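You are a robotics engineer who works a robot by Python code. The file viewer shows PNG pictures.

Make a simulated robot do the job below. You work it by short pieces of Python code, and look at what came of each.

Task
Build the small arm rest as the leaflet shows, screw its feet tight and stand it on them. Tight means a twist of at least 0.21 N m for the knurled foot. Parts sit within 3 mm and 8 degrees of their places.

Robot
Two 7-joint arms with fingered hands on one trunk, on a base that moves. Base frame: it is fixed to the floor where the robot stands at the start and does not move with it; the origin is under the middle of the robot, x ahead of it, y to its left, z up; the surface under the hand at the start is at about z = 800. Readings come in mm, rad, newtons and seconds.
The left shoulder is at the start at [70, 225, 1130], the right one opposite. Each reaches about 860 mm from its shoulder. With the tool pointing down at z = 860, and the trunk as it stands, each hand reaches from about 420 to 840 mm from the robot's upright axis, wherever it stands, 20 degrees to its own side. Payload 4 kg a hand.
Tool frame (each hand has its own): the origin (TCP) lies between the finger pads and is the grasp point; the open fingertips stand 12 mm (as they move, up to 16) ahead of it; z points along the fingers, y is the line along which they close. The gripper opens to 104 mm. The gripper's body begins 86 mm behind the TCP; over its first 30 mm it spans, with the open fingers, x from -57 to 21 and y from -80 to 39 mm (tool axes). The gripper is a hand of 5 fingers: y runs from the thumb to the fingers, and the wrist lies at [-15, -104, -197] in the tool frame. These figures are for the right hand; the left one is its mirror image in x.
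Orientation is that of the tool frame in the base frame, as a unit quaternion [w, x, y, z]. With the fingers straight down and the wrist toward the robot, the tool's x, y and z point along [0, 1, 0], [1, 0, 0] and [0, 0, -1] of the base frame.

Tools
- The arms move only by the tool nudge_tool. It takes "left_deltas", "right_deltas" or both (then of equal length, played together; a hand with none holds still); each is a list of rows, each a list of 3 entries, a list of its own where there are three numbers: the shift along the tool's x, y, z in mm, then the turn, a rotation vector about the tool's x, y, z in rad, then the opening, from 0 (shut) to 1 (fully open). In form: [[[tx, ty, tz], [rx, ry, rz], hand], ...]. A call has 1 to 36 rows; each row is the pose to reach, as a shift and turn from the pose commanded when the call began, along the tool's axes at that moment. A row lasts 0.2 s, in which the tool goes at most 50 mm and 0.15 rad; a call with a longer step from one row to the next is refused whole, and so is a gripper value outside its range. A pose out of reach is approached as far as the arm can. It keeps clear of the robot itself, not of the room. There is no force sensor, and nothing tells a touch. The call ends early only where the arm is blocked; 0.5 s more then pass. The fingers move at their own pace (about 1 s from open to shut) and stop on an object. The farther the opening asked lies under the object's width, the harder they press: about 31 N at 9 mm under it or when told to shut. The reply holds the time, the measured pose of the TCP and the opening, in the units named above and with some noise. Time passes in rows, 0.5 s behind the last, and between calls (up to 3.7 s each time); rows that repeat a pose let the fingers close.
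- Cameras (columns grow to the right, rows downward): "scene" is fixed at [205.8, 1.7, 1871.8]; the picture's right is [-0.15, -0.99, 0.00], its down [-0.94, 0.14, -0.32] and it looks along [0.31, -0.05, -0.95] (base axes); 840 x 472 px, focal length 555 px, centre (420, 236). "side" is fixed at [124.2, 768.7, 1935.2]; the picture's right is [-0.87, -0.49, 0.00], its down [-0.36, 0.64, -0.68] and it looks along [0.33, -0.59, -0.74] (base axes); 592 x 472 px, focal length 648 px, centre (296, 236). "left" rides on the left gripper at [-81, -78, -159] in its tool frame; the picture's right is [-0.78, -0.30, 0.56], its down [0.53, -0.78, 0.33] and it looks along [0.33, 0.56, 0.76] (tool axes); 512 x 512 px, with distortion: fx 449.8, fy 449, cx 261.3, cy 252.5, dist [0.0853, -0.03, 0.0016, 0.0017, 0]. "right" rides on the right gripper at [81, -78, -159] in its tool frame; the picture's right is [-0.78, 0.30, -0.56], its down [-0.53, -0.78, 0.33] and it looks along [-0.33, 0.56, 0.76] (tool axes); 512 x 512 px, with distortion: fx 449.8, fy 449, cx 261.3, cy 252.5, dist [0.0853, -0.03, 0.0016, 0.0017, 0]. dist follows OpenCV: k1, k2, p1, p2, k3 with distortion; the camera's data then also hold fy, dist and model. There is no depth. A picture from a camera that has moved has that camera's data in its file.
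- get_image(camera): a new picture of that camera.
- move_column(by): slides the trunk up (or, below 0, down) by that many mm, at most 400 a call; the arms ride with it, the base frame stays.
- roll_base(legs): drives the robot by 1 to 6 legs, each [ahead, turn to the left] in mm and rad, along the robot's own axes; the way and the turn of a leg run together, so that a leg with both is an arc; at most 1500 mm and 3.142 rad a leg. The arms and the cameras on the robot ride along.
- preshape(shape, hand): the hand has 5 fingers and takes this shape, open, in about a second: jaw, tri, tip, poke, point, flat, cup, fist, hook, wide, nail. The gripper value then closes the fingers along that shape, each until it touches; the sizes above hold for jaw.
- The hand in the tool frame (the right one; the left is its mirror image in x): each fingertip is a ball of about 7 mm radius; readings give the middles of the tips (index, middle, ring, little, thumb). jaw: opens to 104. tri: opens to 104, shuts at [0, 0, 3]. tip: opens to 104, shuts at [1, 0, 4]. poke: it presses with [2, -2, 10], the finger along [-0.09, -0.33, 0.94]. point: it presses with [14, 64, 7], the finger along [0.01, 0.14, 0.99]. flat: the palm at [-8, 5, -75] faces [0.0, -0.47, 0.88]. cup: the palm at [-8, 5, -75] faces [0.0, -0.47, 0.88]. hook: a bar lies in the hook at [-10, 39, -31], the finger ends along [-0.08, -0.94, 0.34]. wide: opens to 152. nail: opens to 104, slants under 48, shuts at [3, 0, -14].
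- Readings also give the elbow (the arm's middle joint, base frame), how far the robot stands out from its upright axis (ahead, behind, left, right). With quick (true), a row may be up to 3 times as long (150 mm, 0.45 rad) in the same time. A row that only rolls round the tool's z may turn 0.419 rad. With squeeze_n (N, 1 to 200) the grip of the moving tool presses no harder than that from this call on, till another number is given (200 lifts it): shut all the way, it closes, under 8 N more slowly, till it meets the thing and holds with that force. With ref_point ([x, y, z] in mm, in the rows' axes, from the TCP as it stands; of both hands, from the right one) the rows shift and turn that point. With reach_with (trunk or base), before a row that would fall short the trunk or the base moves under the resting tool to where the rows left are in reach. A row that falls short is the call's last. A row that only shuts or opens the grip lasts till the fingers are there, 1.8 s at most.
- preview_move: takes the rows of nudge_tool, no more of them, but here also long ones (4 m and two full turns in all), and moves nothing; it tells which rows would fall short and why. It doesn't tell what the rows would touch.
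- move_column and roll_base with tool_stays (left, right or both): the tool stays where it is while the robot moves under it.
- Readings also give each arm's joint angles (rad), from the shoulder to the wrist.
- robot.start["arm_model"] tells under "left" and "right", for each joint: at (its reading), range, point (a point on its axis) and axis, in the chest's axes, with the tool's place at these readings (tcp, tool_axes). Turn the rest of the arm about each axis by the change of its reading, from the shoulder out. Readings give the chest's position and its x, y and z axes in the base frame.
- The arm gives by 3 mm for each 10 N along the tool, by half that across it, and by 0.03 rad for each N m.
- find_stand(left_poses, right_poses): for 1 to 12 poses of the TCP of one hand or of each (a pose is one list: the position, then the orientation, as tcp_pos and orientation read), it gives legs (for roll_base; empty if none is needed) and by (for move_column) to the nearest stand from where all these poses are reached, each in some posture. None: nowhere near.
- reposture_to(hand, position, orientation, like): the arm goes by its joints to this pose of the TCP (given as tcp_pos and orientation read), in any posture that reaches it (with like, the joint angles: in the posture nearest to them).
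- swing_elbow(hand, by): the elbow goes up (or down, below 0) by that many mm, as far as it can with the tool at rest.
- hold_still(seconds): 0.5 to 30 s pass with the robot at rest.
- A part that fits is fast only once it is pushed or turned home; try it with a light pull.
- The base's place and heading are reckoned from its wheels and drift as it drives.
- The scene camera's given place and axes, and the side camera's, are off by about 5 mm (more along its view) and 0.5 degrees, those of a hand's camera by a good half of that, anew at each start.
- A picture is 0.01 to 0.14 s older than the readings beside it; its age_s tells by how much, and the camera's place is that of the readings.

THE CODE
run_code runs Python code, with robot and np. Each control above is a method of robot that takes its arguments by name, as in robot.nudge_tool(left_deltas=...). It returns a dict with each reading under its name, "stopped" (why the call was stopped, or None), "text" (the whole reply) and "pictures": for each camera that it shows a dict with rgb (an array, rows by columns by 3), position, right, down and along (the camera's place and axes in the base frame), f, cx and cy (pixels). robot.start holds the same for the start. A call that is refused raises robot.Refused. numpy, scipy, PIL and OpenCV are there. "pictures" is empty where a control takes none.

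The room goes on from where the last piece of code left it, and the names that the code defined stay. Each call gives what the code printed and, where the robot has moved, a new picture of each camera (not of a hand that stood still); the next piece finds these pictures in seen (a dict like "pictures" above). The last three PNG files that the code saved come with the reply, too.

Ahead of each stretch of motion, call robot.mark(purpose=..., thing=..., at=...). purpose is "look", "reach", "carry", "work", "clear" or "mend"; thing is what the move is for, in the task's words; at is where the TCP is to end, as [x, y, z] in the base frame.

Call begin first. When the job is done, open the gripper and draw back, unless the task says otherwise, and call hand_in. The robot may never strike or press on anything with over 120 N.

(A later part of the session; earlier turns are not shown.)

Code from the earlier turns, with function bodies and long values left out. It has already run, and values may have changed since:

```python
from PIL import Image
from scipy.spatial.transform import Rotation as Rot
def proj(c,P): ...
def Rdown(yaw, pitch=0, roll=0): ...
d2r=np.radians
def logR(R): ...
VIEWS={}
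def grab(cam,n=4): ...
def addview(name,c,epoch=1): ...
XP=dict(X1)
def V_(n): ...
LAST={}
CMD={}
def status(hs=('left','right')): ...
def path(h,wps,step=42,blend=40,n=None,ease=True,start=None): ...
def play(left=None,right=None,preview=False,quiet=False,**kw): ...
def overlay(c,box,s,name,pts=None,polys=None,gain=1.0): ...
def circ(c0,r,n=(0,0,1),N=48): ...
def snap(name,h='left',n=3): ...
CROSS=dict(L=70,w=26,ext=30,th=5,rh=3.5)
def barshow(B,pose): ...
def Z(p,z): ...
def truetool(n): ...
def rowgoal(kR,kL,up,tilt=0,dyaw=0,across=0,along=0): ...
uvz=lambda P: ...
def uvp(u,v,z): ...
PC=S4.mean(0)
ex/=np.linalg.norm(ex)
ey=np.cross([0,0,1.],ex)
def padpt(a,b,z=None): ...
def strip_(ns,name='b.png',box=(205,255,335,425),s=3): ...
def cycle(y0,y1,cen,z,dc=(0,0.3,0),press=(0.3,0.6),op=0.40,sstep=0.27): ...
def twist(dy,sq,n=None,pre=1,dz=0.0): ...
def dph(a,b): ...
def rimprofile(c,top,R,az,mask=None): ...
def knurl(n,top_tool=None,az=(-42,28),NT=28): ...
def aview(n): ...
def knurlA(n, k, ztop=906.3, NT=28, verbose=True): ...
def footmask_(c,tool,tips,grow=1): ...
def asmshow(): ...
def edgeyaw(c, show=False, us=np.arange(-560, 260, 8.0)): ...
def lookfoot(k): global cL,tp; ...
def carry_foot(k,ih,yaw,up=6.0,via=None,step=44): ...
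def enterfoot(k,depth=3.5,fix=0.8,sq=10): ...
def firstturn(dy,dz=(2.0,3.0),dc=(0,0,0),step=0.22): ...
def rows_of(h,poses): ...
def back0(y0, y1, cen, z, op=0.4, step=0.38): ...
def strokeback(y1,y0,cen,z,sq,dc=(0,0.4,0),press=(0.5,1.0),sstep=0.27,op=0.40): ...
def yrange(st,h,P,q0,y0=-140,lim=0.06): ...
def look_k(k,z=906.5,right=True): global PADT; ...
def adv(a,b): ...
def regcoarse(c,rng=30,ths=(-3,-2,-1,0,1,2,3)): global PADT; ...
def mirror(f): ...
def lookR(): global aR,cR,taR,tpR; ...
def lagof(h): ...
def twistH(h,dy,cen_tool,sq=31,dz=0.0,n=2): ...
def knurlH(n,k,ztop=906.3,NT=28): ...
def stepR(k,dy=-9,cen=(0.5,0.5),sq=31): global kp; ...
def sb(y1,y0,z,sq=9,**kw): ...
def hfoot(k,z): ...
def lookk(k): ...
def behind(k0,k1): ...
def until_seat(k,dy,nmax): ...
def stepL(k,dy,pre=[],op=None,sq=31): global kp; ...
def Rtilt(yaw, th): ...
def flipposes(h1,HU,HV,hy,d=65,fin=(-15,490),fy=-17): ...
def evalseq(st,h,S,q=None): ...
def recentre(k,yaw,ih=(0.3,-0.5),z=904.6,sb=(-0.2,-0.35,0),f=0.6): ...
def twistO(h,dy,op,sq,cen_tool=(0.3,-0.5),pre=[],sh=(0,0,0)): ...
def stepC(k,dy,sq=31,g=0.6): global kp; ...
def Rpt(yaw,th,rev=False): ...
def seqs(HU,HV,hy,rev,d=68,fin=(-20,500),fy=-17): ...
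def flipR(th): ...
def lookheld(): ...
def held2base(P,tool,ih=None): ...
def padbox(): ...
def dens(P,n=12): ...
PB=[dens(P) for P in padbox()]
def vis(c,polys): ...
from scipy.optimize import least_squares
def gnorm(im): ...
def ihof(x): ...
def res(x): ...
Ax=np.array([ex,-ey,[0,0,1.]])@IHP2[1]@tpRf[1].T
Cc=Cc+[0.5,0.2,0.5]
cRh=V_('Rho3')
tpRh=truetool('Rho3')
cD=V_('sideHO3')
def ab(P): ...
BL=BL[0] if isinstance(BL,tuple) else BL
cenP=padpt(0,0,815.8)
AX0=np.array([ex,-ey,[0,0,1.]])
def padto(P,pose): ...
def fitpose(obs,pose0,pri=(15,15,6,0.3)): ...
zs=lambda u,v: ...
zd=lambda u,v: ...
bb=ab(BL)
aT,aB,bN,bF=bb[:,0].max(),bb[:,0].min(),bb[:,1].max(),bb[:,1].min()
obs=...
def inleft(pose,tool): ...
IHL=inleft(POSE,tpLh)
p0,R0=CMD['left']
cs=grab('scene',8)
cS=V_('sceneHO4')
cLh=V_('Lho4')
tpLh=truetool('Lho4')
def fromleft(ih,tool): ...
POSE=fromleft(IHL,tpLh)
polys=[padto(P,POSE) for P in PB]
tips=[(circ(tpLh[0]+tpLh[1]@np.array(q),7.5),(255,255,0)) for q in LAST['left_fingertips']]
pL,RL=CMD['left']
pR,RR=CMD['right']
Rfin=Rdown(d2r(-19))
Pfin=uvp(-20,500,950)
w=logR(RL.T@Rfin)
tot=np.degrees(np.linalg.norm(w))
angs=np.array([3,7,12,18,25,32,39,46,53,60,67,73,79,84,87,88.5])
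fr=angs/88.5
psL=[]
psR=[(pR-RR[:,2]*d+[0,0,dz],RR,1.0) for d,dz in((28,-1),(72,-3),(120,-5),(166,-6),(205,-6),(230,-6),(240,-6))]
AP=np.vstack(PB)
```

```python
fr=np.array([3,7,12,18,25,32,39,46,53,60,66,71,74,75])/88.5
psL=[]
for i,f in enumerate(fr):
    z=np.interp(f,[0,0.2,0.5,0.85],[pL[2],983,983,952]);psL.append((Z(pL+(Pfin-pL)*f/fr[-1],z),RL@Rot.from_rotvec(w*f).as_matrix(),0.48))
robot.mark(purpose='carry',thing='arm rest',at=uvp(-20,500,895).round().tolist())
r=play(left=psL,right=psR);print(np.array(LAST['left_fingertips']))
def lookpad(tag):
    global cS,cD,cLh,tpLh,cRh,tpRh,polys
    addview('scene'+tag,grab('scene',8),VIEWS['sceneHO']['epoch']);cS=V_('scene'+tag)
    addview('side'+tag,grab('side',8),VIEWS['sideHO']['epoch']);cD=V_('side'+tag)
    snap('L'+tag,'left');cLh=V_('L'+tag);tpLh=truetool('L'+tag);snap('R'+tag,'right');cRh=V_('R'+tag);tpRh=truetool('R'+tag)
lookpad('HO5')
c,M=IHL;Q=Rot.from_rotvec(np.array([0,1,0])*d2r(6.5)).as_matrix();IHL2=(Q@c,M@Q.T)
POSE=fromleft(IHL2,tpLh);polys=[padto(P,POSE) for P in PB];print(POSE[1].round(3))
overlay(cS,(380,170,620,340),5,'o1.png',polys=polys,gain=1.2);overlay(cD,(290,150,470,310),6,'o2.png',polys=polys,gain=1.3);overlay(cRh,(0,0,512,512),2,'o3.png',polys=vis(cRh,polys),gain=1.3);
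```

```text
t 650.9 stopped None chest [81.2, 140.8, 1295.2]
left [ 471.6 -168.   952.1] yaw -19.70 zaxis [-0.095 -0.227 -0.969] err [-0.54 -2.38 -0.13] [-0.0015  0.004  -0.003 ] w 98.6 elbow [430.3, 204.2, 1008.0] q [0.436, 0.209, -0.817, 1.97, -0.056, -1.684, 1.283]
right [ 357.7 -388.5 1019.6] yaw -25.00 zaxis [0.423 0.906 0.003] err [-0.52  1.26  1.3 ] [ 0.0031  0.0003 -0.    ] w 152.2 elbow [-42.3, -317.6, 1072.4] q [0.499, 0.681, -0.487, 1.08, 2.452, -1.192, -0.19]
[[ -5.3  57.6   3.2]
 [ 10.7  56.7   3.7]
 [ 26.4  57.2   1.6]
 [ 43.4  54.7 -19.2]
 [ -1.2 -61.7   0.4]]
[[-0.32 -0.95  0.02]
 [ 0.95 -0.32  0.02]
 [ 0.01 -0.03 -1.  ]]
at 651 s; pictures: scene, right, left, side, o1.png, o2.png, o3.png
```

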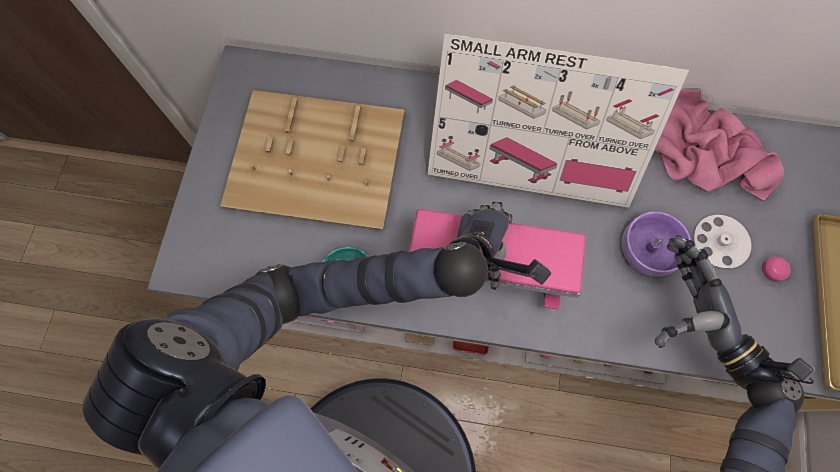

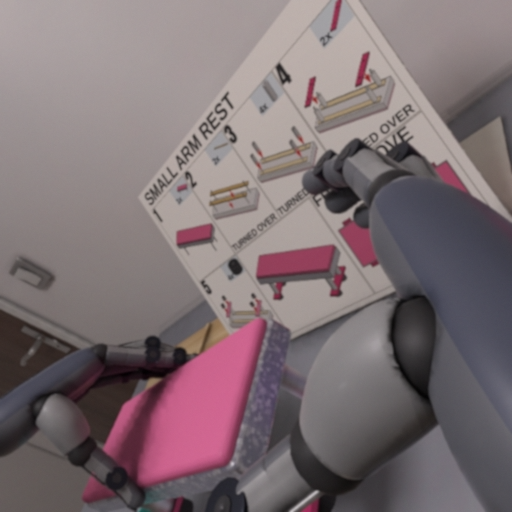

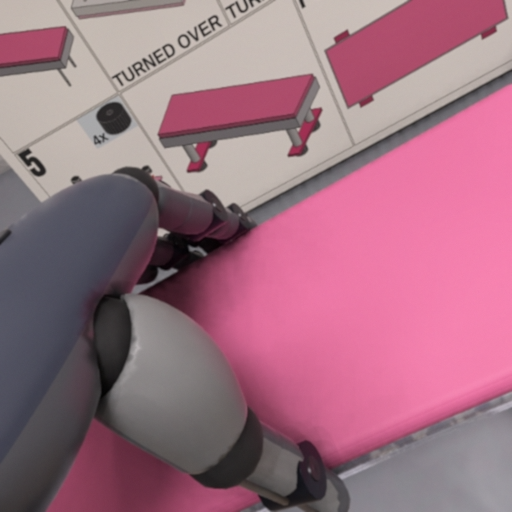

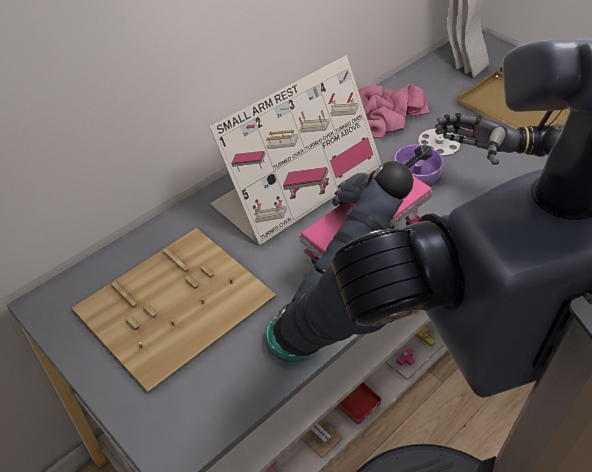

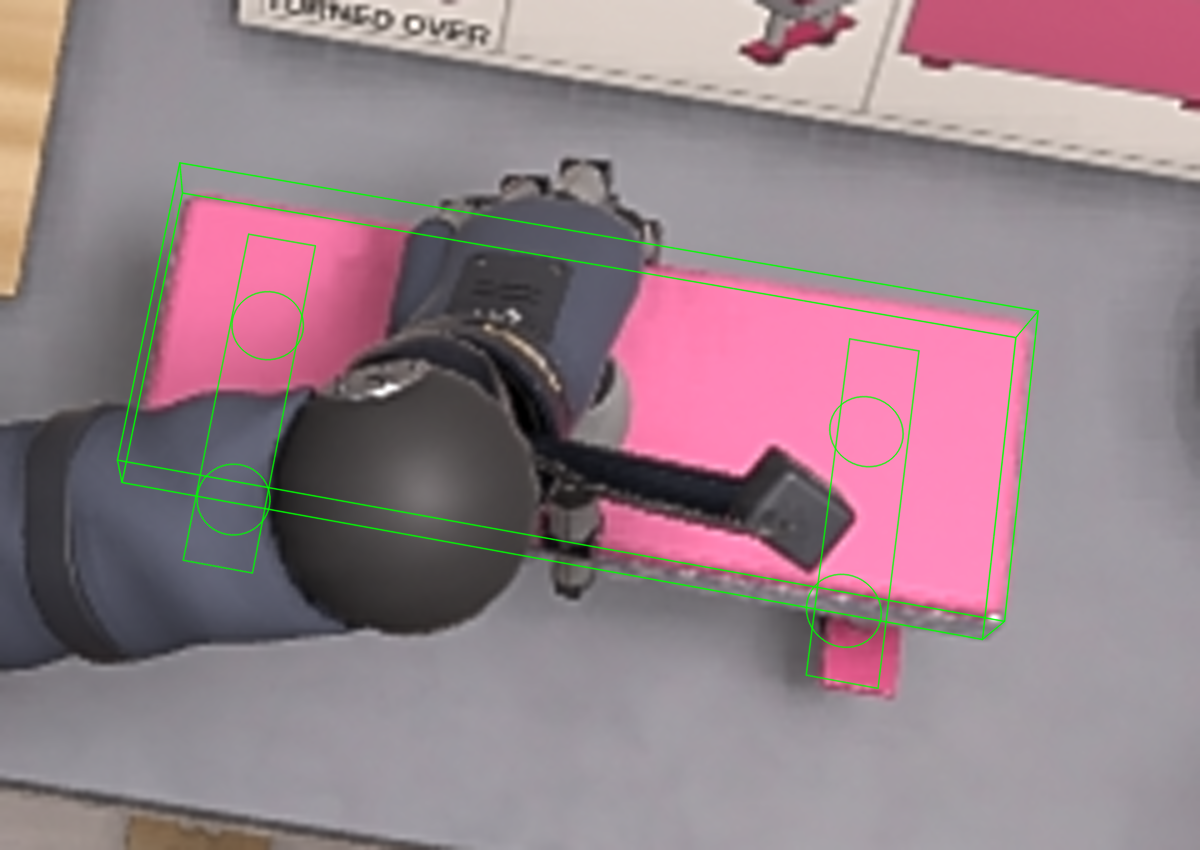

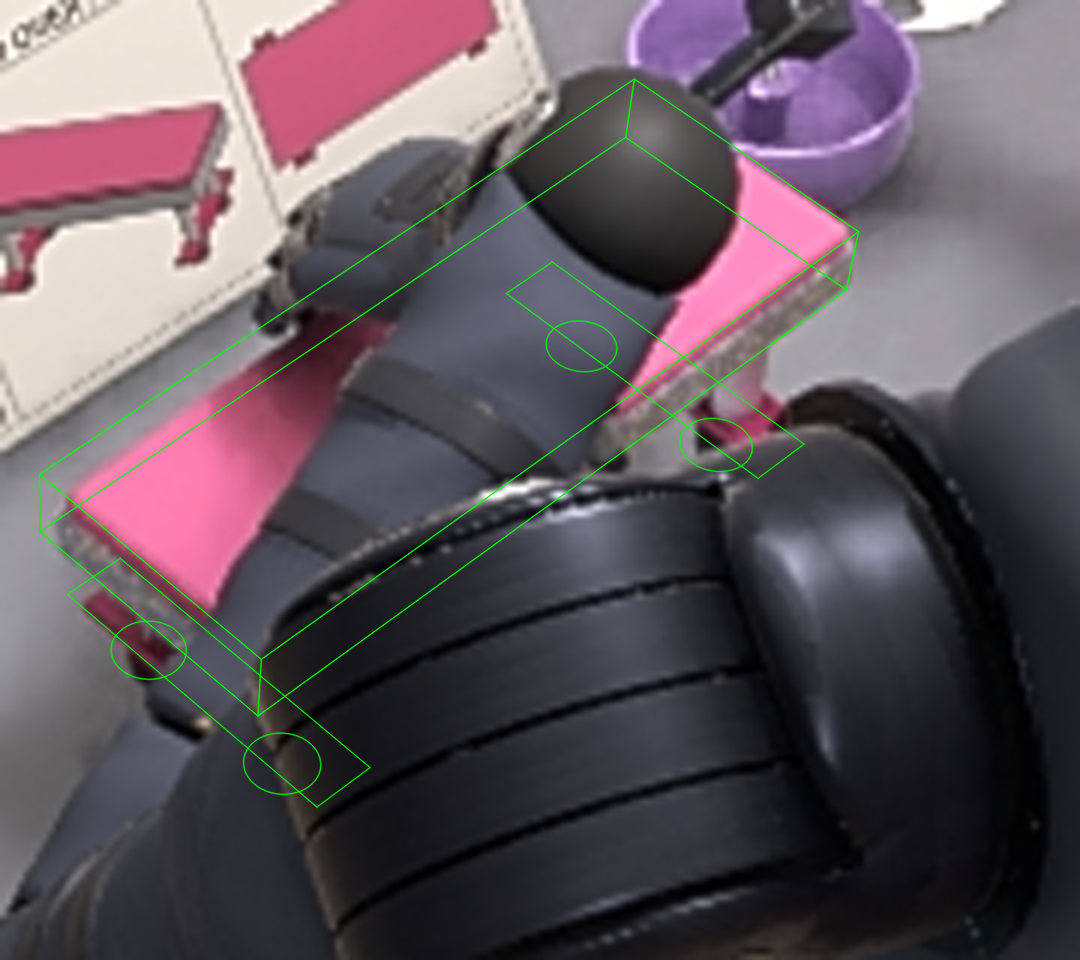

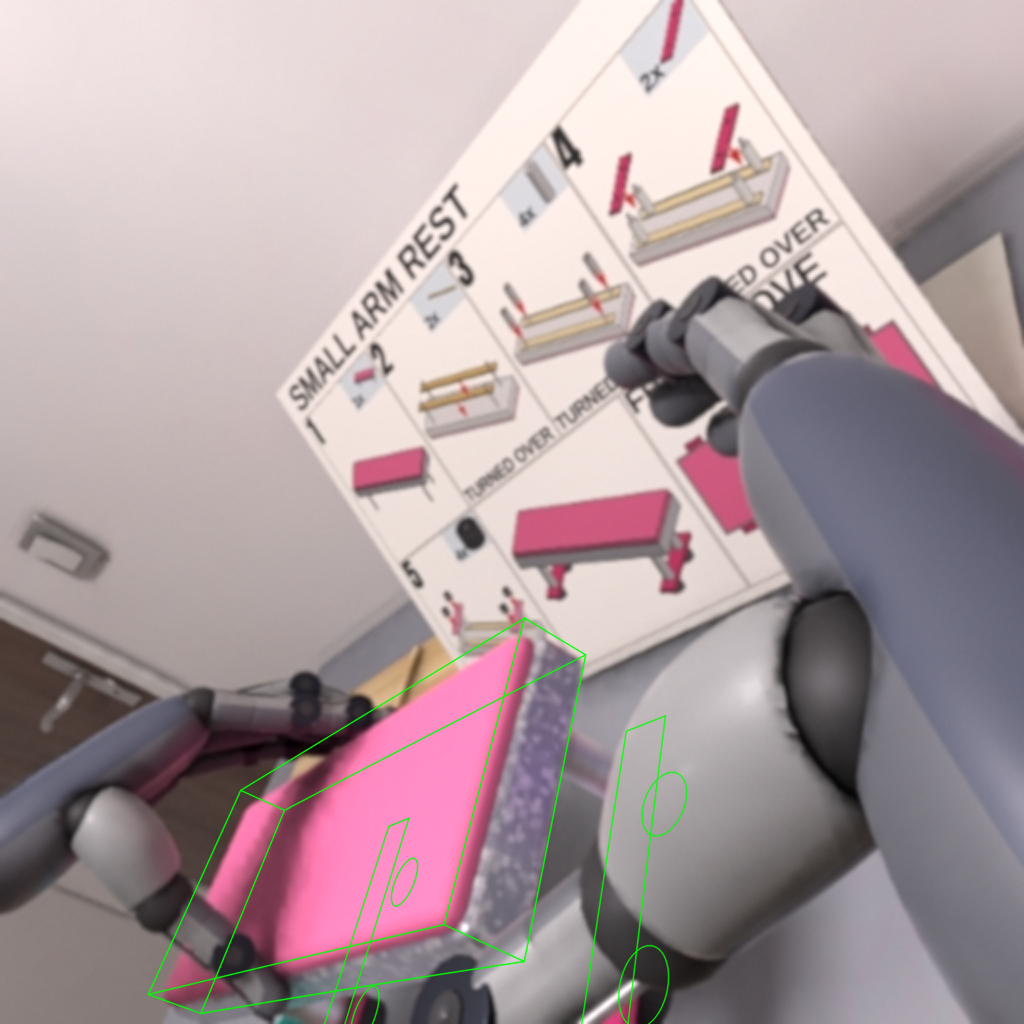

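```python
zs=lambda u,v:(380+u/5,170+v/5);zd=lambda u,v:(290+u/6,150+v/6);zr=lambda u,v:(u/2,v/2)
A_,B_,Zp=147.5,52,802.0
obs=[(cS,(-A_,-B_,Zp),zs(190,197),0.7),(cS,(A_,-B_,Zp),zs(1028,317),0.7),(cS,(A_,B_,Zp),zs(998,612),0.7),(cS,(128,65,890.9),zs(895,696),0.6),(cS,(102,65,890.9),zs(823,686),0.6),
(cD,(-A_,-B_,Zp),zd(66,503),0.8),(cD,(A_,B_,Zp),zd(850,235),0.8),(cRh,(A_,-B_,Zp),zr(524,637),2),(cRh,(A_,B_,Zp),zr(452,920),2),(cRh,(-A_,B_,Zp),zr(165,998),2)]
POSE=fitpose(obs,POSE,pri=(8,8,8,0.2));print(POSE[0],POSE[1].round(3));IHL3=inleft(POSE,tpLh)
for k in('PFL','PNL','PFR','PNR'): print(k,uvz(padto(Z(XP[k+'_top'],906.3)[None],POSE)[0]).round(1))
```

```text
res [-0.9 -0.1  0.8  1.4  1.9  0.7 -1.   0.1 -1.2 -0.5 -0.7  0.2  0.5 -0.9  0.7 -1.7 -0.3 -0.8  0.7  1.5]
[ 471.13 -160.66  940.76] [[-0.31 -0.95  0.05]
 [ 0.95 -0.31  0.  ]
 [-0.01 -0.05 -1.  ]]
centre in hand [ 8.5 -2.4  9. ] axes [[-0.98, 0.032, 0.196], [0.028, 0.999, -0.023], [0.197, 0.017, 0.98]]
  index [14.3 59.7 -7.3]
  middle [-1.4 59.2 -3.7]
  ring [-17.1  60.2  -2.6]
  little [-38.   58.7 -19.7]
  thumb [  5.9 -59.3 -11.3]
PFL [-135.5  530.9  856.3]
PNL [-134.5  460.8  856.1]
PFR [ 94.2 534.3 844.6]
PNR [ 95.2 464.3 844.5]
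at 651 s; pictures: none, as the robot has not moved
```

```python
p0,R0=CMD['left'];wl=np.cross(POSE[1][2],[0,0,-1.]);print(np.degrees(wl))
ps=[(p0-[0,0,d],Rot.from_rotvec(wl*f).as_matrix()@R0,0.48) for d,f in((7,0.2),(18,0.55),(29,0.85),(38,1),(44,1),(48,1),(51.5,1))]
robot.mark(purpose='carry',thing='arm rest',at=ps[-1][0].round().tolist())
r=play(left=ps);print(np.array(LAST['left_fingertips']))
lookpad('HO6');POSE=fromleft(IHL3,tpLh);polys=[padto(P,POSE) for P in PB];print(POSE[0],POSE[1].round(3),tpLh[0]-CMD['left'][0])
overlay(cS,(380,170,620,340),5,'o1.png',polys=polys,gain=1.2);overlay(cD,(290,150,470,310),6,'o2.png',polys=polys,gain=1.3);overlay(cRh,(0,256,384,512),3,'o3.png',polys=vis(cRh,polys),gain=1.3);
```

```text
[ 2.8  -0.79  0.  ]
t 652.7 stopped None chest [80.3, 142.1, 1295.6]
left [ 470.8 -167.3  902. ] yaw -19.65 zaxis [-0.081 -0.179 -0.981] err [-1.34 -1.68  1.27] [-0.0008  0.0037 -0.0026] w 98.7 elbow [420.7, 215.2, 1003.9] q [0.401, 0.215, -0.869, 1.855, -0.105, -1.587, 1.312]
[[ -5.5  58.2   2.4]
 [ 10.6  56.3   3.9]
 [ 25.9  56.6   1.3]
 [ 42.9  57.5 -19.9]
 [  1.  -62.2  -0.3]]
[ 470.79 -159.2   890.61] [[-0.31 -0.95 -0.  ]
 [ 0.95 -0.31  0.  ]
 [ 0.    0.   -1.  ]] [-1.16 -0.59  0.3 ]
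at 653 s; pictures: scene, left, side, o1.png, o2.png, o3.png
```

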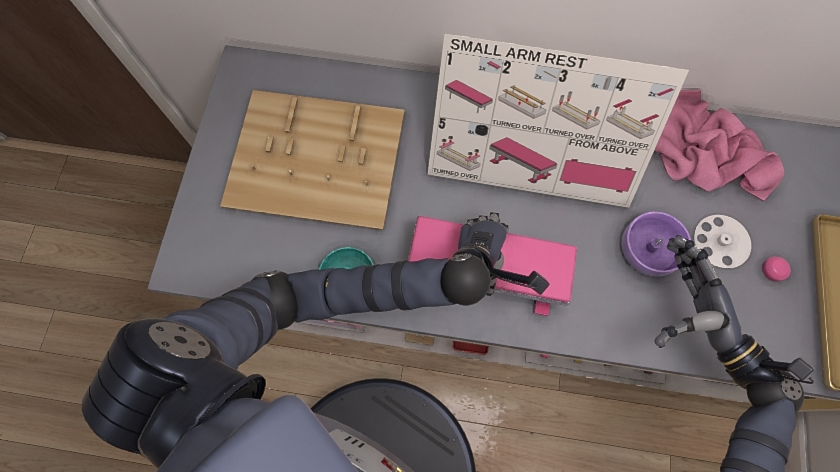

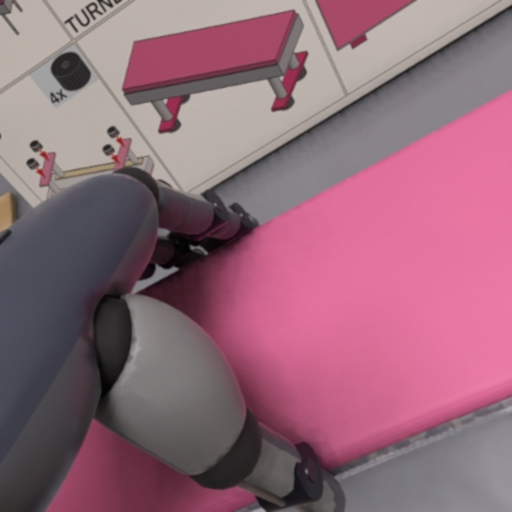

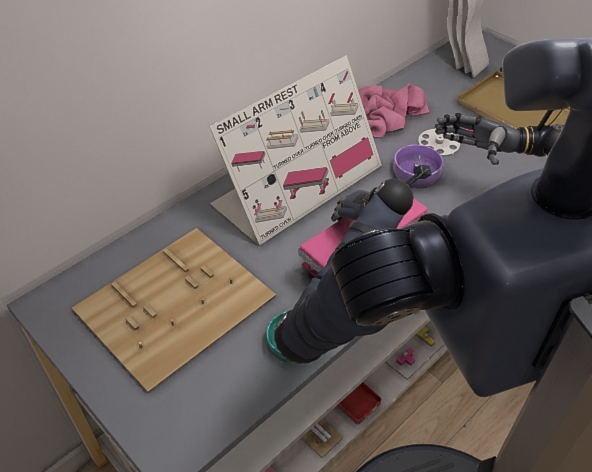

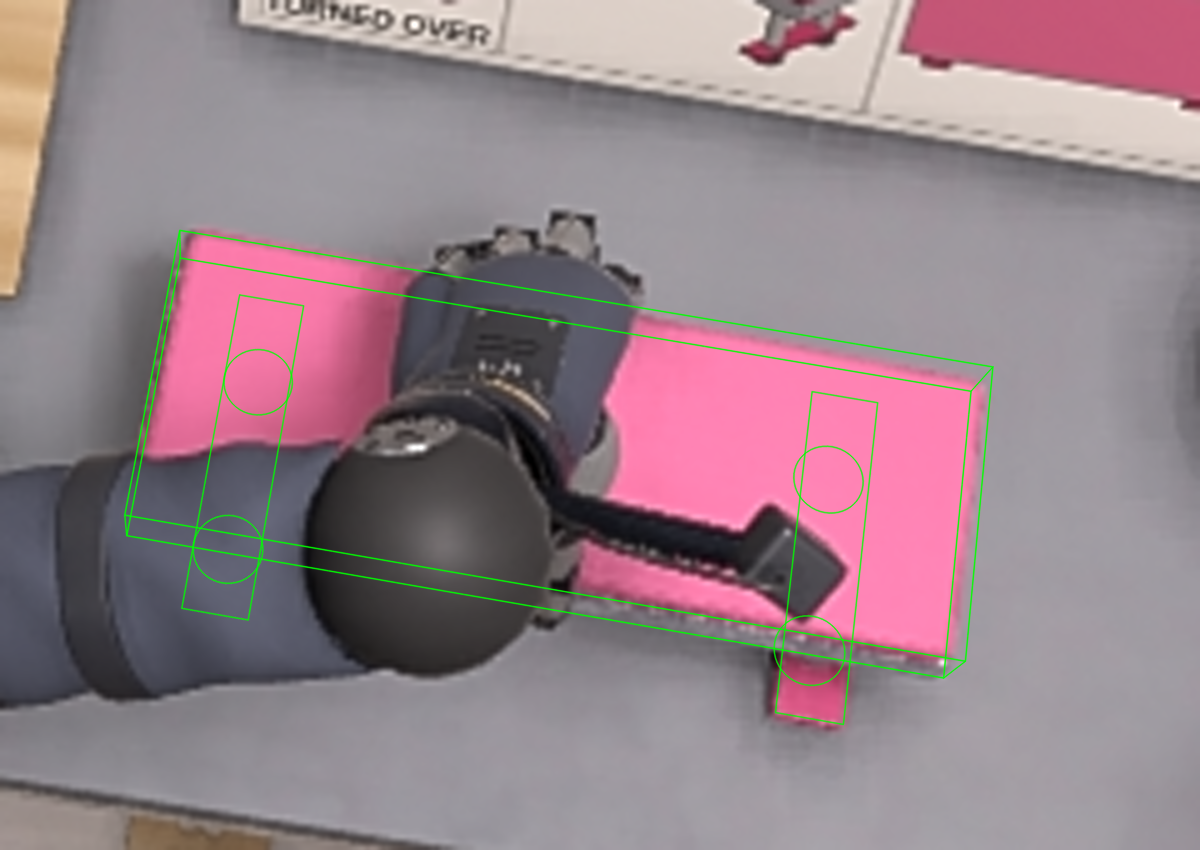

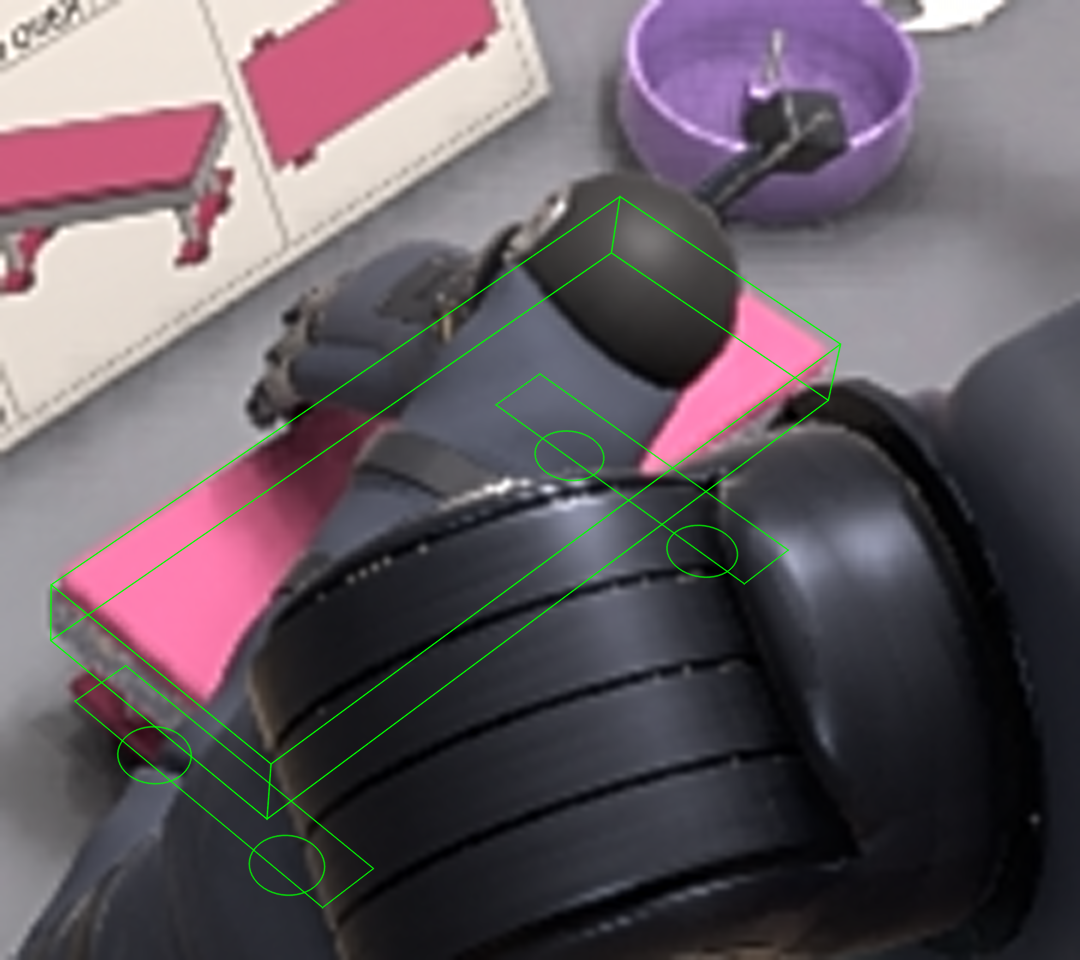

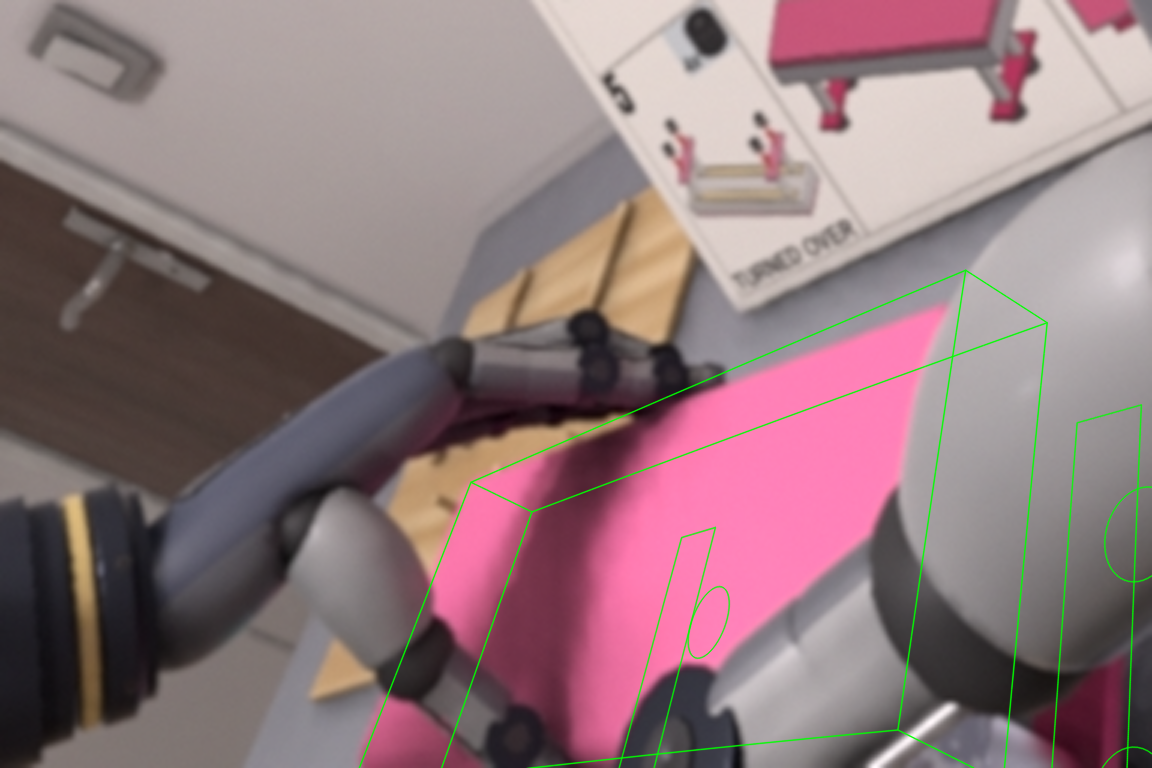

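```python
p0,R0=CMD['left'];p1=p0-[0,0,2]
robot.mark(purpose='carry',thing='arm rest',at=p1.round().tolist())
play(left=[(p1,R0,0.48)]);print(np.array(LAST['left_fingertips']))
END=uvp(230,470,1040)
ps=[(p1,R0,0.95)];keep=CMD['left']
ps+=path('left',[(p1+[0,0,70],R0,0.95),(END,Rtilt(-19,25),0.95)],step=44,blend=35,start=(p1,R0,0.95))
r=play(left=ps,preview=True)
if 'every row is in reach' in r['text']:
    robot.mark(purpose='clear',thing='arm rest',at=END.round().tolist())
    play(left=ps)
```

```text
t 653.4 stopped None chest [80.0, 142.4, 1295.7]
left [ 470.7 -167.2  899.8] yaw -19.65 zaxis [-0.081 -0.179 -0.981] err [-1.44 -1.58  1.07] [-0.0008  0.0037 -0.0026] w 98.6 elbow [421.0, 211.9, 1002.7] q [0.398, 0.216, -0.869, 1.854, -0.105, -1.581, 1.312]
[[ -5.5  58.2   2.4]
 [ 11.4  56.3   5. ]
 [ 27.5  57.1  -0.1]
 [ 42.2  58.7 -20.6]
 [ -0.9 -61.8   0.4]]
10 rows: left hand would fall short: row 8, 9, 10 (row 8: joint 4 at its end (1 is at the shoulder); short by 39.0 mm and 0.035 rad; the last pose is in reach with the trunk moved by 100.0 mm; with reach_with the robot looks for a place from which the rows are in reach)
left fingertips at the last pose, as now bent (base frame): [[569.0, 56.0, 1040.0], [573.0, 70.0, 1031.0], [578.0, 85.0, 1028.0], [587.0, 107.0, 1040.0], [458.0, 102.0, 1040.0]]
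at 653 s; pictures: scene, side
```

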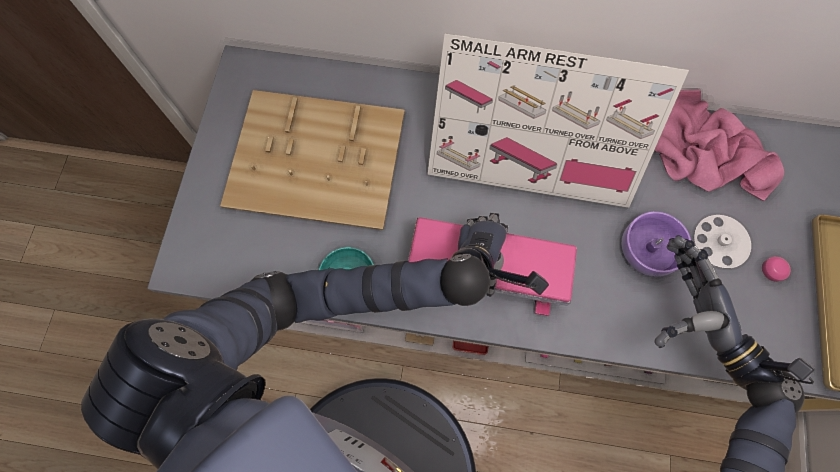

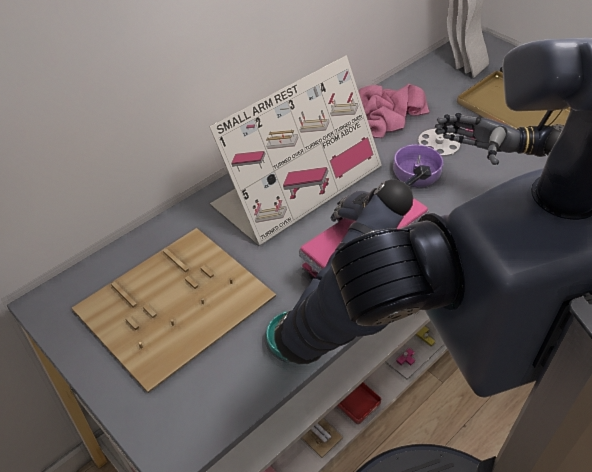

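```python
cL6,cR6,cD6=cLh,cRh,cD
lookpad('HO7')
def pinkedge(c,pts):
    im=np.asarray(c['rgb'],float);g=im[...,0]-im[...,1];out=[]
    for (x,y0,y1) in pts:
        col=g[y0:y1,x-2:x+3].mean(1);lo,hi=col[:3].mean(),col[-3:].mean();f=np.clip((col-lo)/(hi-lo),0,1);out.append(y1-f.sum())
    return np.round(out,2)
for nm,(a,b),pts in(('left far',(V_('LHO5'),cL6),[(300,185,215),(400,130,162),(500,80,112)]),('left far',(cL6,cLh),[(300,185,215),(400,130,162),(500,80,112)]),('left near',(cL6,cLh),[(400,420,450),(500,385,410)]),('right',(cR6,cRh),[(260,368,388),(300,352,374),(170,405,425)])):
    print(nm,pinkedge(a,pts),pinkedge(b,pts))
print(cRh['position']-cR6['position'],cLh['position']-cL6['position'])
overlay(cRh,(100,330,340,512),4,'o1.png',gain=1.2);overlay(cR6,(100,330,340,512),4,'o2.png',gain=1.2);
```

```text
left far [202.02 145.5   89.36] [204.   149.62  95.59]
left far [204.   149.62  95.59] [202.83 147.22  91.48]
left near [439.24 399.63] [438.12 397.04]
right [377.43 362.67 411.25] [377.84 362.18 413.61]
[-0.44  0.1   0.02] [-0.12  0.5  -1.33]
at 653 s; pictures: o1.png, o2.png
```

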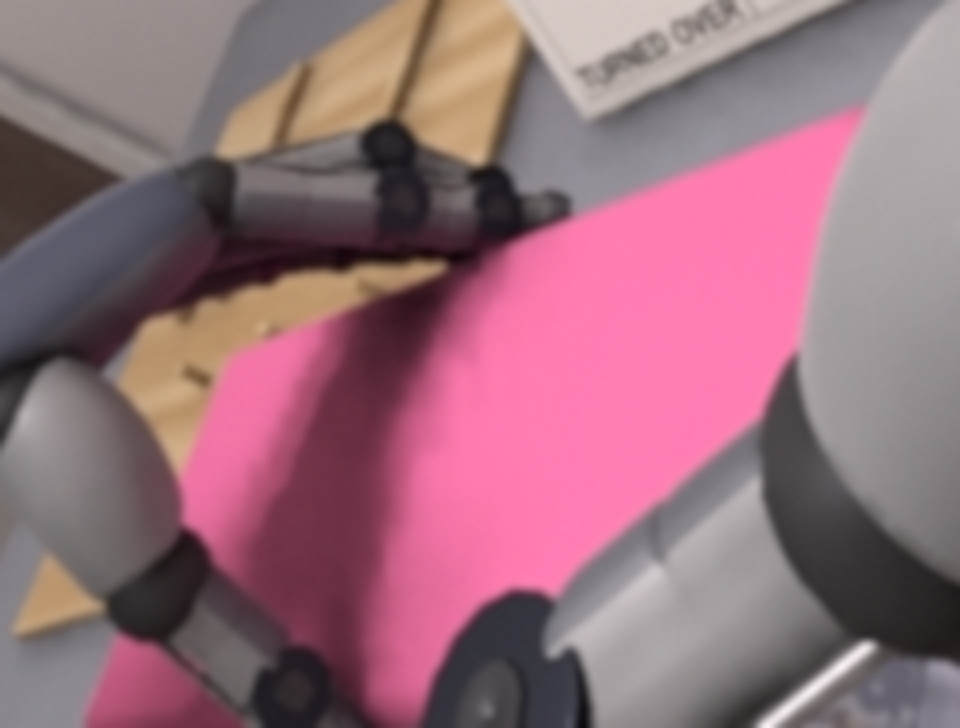

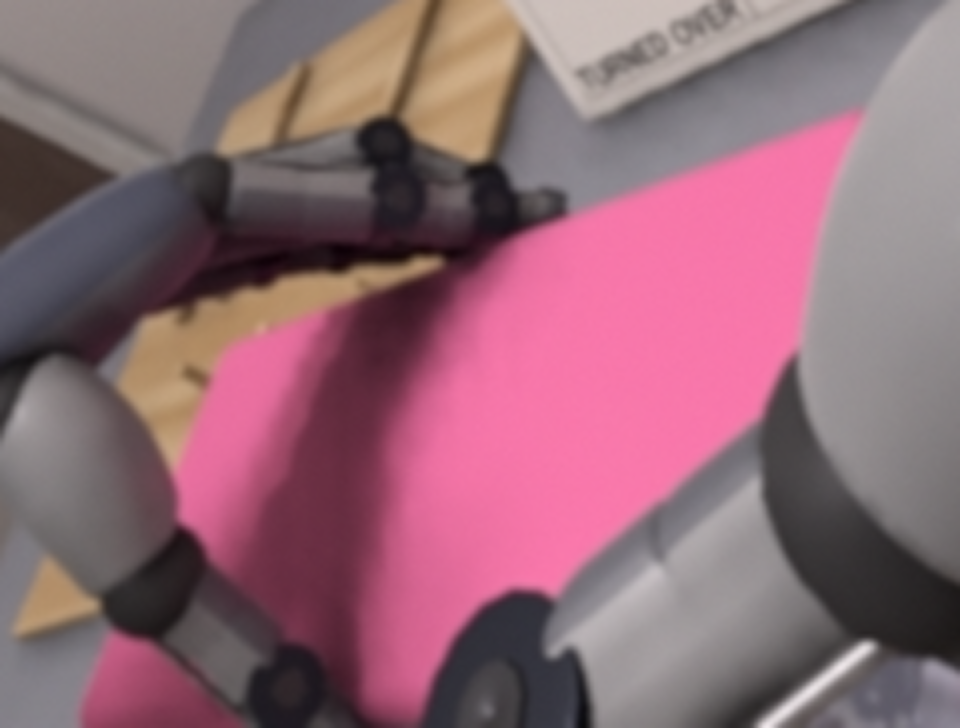

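```python
p0,R0=CMD['left'];p1=p0-[0,0,2.2]
robot.mark(purpose='carry',thing='arm rest',at=p1.round().tolist())
play(left=[(p1,R0,0.48)]);print(np.array(LAST['left_fingertips']))
cL7,cR7=cLh,cRh;lookpad('HO8')
pts=[(260,368,388),(300,352,374),(170,405,425)];print(pinkedge(cR7,pts),pinkedge(cRh,pts),tpLh[0]-CMD['left'][0])
POSE=fromleft(IHL3,tpLh);print(POSE[0])
```

```text
t 653.8 stopped None chest [79.9, 142.5, 1295.7]
left [ 470.9 -167.2  899.6] yaw -19.91 zaxis [-0.084 -0.181 -0.98 ] err [-1.24 -1.58  3.07] [-0.0034  0.0066 -0.0072] w 98.7 elbow [419.4, 214.6, 1001.8] q [0.398, 0.218, -0.869, 1.854, -0.103, -1.58, 1.311]
[[ -5.5  58.2   2.4]
 [ 11.4  56.3   5. ]
 [ 27.5  57.1  -0.1]
 [ 42.2  58.7 -20.6]
 [ -1.  -61.4   0.7]]
[377.84 362.18 413.61] [377.7  361.99 413.59] [-1.42  0.23  2.7 ]
[ 470.54 -158.39  888.81]
at 654 s; pictures: scene, side
```

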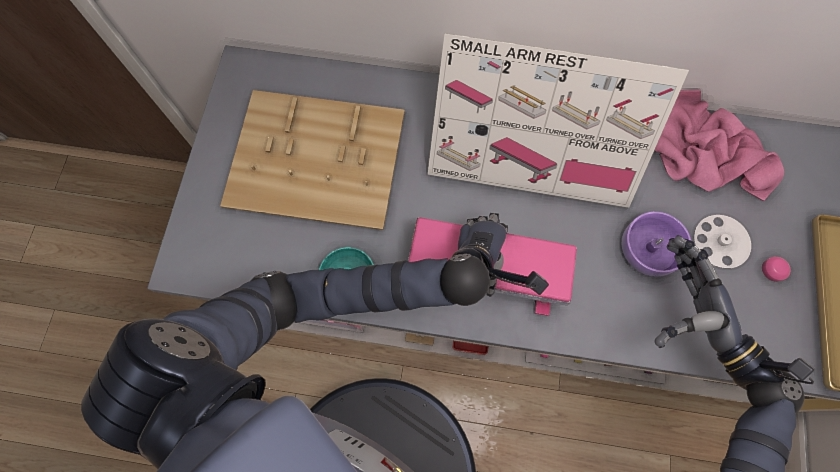

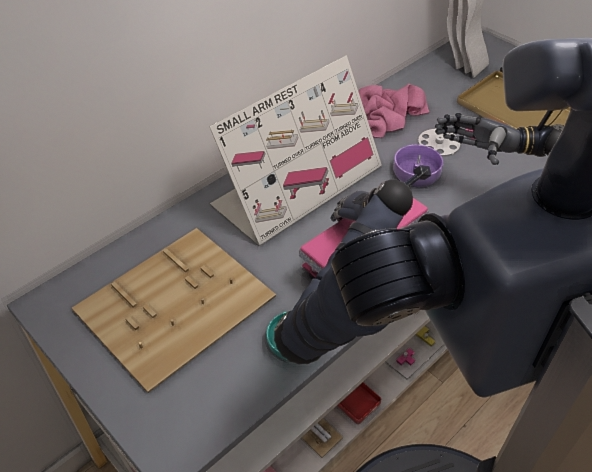

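```python
p1,R0=CMD['left']
for END,Re in((uvp(215,550,1005),Rtilt(-22,45)),(uvp(200,580,1000),Rtilt(-22,30)),(uvp(120,540,1010),Rtilt(-20,20))):
    ps=[(p1,R0,0.95)]+path('left',[(p1+[0,0,70],R0,0.95),(END,Re,0.95)],step=44,blend=35,start=(p1,R0,0.95))
    r=play(left=ps,preview=True)
    if 'every row is in reach' in r['text']:
        robot.mark(purpose='clear',thing='arm rest',at=END.round().tolist())
        play(left=ps);break
lookpad('END');status()
overlay(cS,(380,170,620,340),5,'o1.png',gain=1.2);overlay(cD,(270,150,470,320),6,'o2.png',gain=1.4);
```

```text
10 rows: every row is in reach
left fingertips at the last pose, as now bent (base frame): [[640.0, 16.0, 1007.0], [643.0, 26.0, 994.0], [648.0, 39.0, 985.0], [659.0, 63.0, 989.0], [531.0, 66.0, 1006.0]]
t 657.8 stopped None chest [79.9, 141.5, 1297.3]
left [ 587.8   43.3 1006.5] yaw -21.92 zaxis [-0.265 -0.652 -0.71 ] err [-1.   -1.09  1.5 ] [0.0053 0.0007 0.0013] w 144.8 elbow [420.6, 508.1, 1117.6] q [-0.4, 0.972, 0.113, 2.243, 0.84, -0.696, 1.143]
t 657.8 stopped None chest [79.9, 141.5, 1297.3]
left [ 587.8   43.3 1006.5] yaw -21.92 zaxis [-0.265 -0.652 -0.71 ] err [-1.   -1.09  1.5 ] [0.0053 0.0007 0.0013] w 144.8 elbow [420.6, 508.1, 1117.6] q [-0.4, 0.972, 0.113, 2.243, 0.84, -0.696, 1.143]
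right [ 358.1 -388.4 1020.3] yaw -25.00 zaxis [0.423 0.906 0.003] err [-0.12  1.36  2.  ] [ 0.0031  0.0003 -0.    ] w 152.2 elbow [-43.2, -316.3, 1076.1] q [0.499, 0.679, -0.487, 1.075, 2.452, -1.194, -0.194]
at 658 s; pictures: scene, left, side, o1.png, o2.png
```

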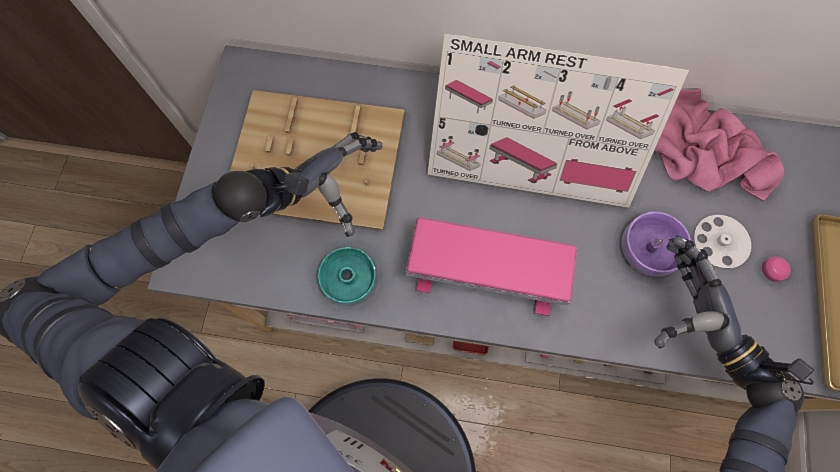

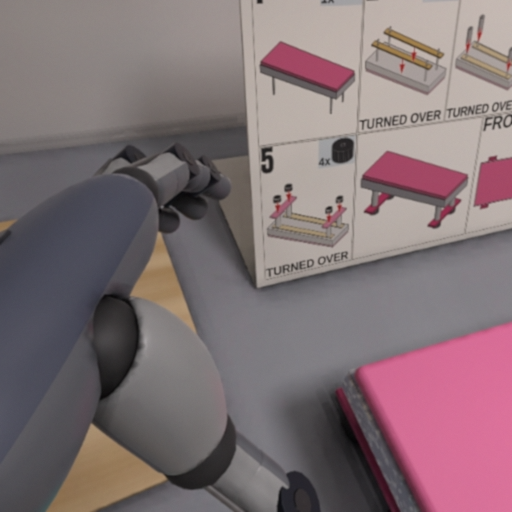

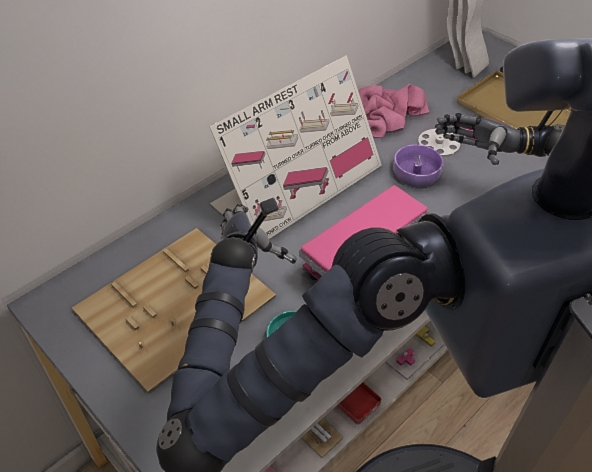

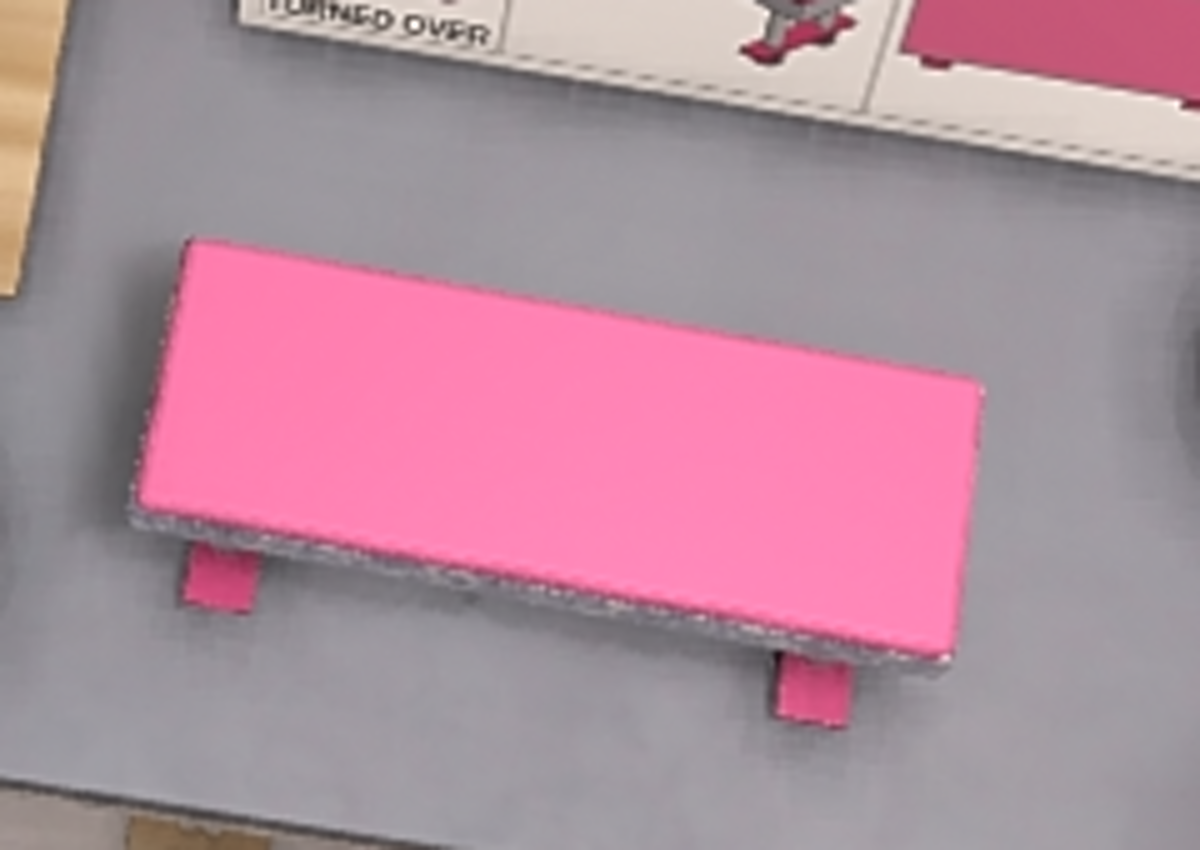

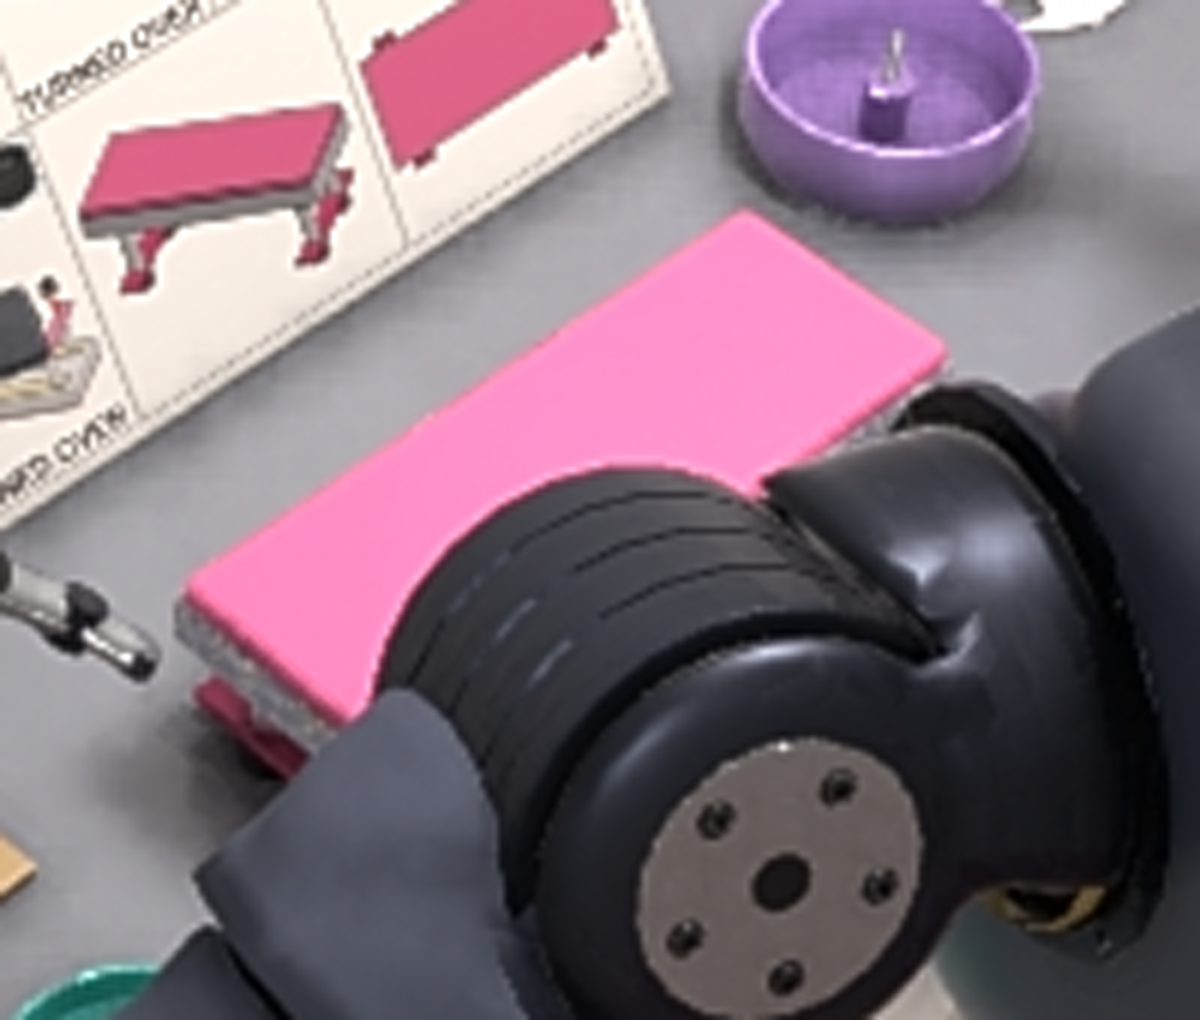

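```python
zs=lambda u,v:(380+u/5,170+v/5);zd=lambda u,v:(270+u/6,150+v/6)
obs=[(cS,(-A_,-B_,Zp),zs(190,240),0.7),(cS,(A_,-B_,Zp),zs(982,382),0.7),(cS,(A_,B_,Zp),zs(950,652),0.7),(cS,(-A_,B_,Zp),zs(140,502),0.7),(cS,(128,65,890.9),zs(846,728),0.6),(cS,(102,65,890.9),zs(777,720),0.6),(cS,(-128,65,890.9),zs(181,602),0.6),(cS,(-102,65,890.9),zs(249,613),0.6),
(cD,(-A_,-B_,Zp),zd(187,590),0.8),(cD,(A_,B_,Zp),zd(946,350),0.8),(cD,(A_,-B_,Zp),zd(746,210),0.8)]
POSE=fitpose(obs,POSE,pri=(8,8,8,0.2));print(POSE[0],POSE[1].round(3))
for k in('PFL','PNL','PFR','PNR'): print(k,uvz(padto(Z(XP[k+'_top'],906.3)[None],POSE)[0]).round(1))
a=np.clip(VIEWS['scene0']['rgb'],0,255).astype(np.uint8);b=np.clip(cS['rgb'],0,255).astype(np.uint8)
Image.fromarray(np.vstack([a,b])).save('o1.png')
a=np.clip(VIEWS['side0']['rgb'],0,255).astype(np.uint8);b=np.clip(cD['rgb'],0,255).astype(np.uint8)
Image.fromarray(np.hstack([a,b])).save('o2.png')
```

```text
res [ 0.1 -1.1  1.1 -0.7  1.6  1.1 -1.5  0.  -1.2  0.2 -0.8 -1.4  1.   0.6  0.3  1.1 -2.   0.1  0.8  0.2 -0.4  0.1]
[ 471.94 -160.22  886.87] [[-0.32 -0.95  0.01]
 [ 0.95 -0.32 -0.01]
 [-0.01 -0.01 -1.  ]]
PFL [-131.6  529.2  797.1]
PNL [-129.5  459.2  797.4]
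PFR [ 98.3 536.2 795.3]
PNR [100.5 466.1 795.6]
at 658 s; pictures: o1.png, o2.png
```

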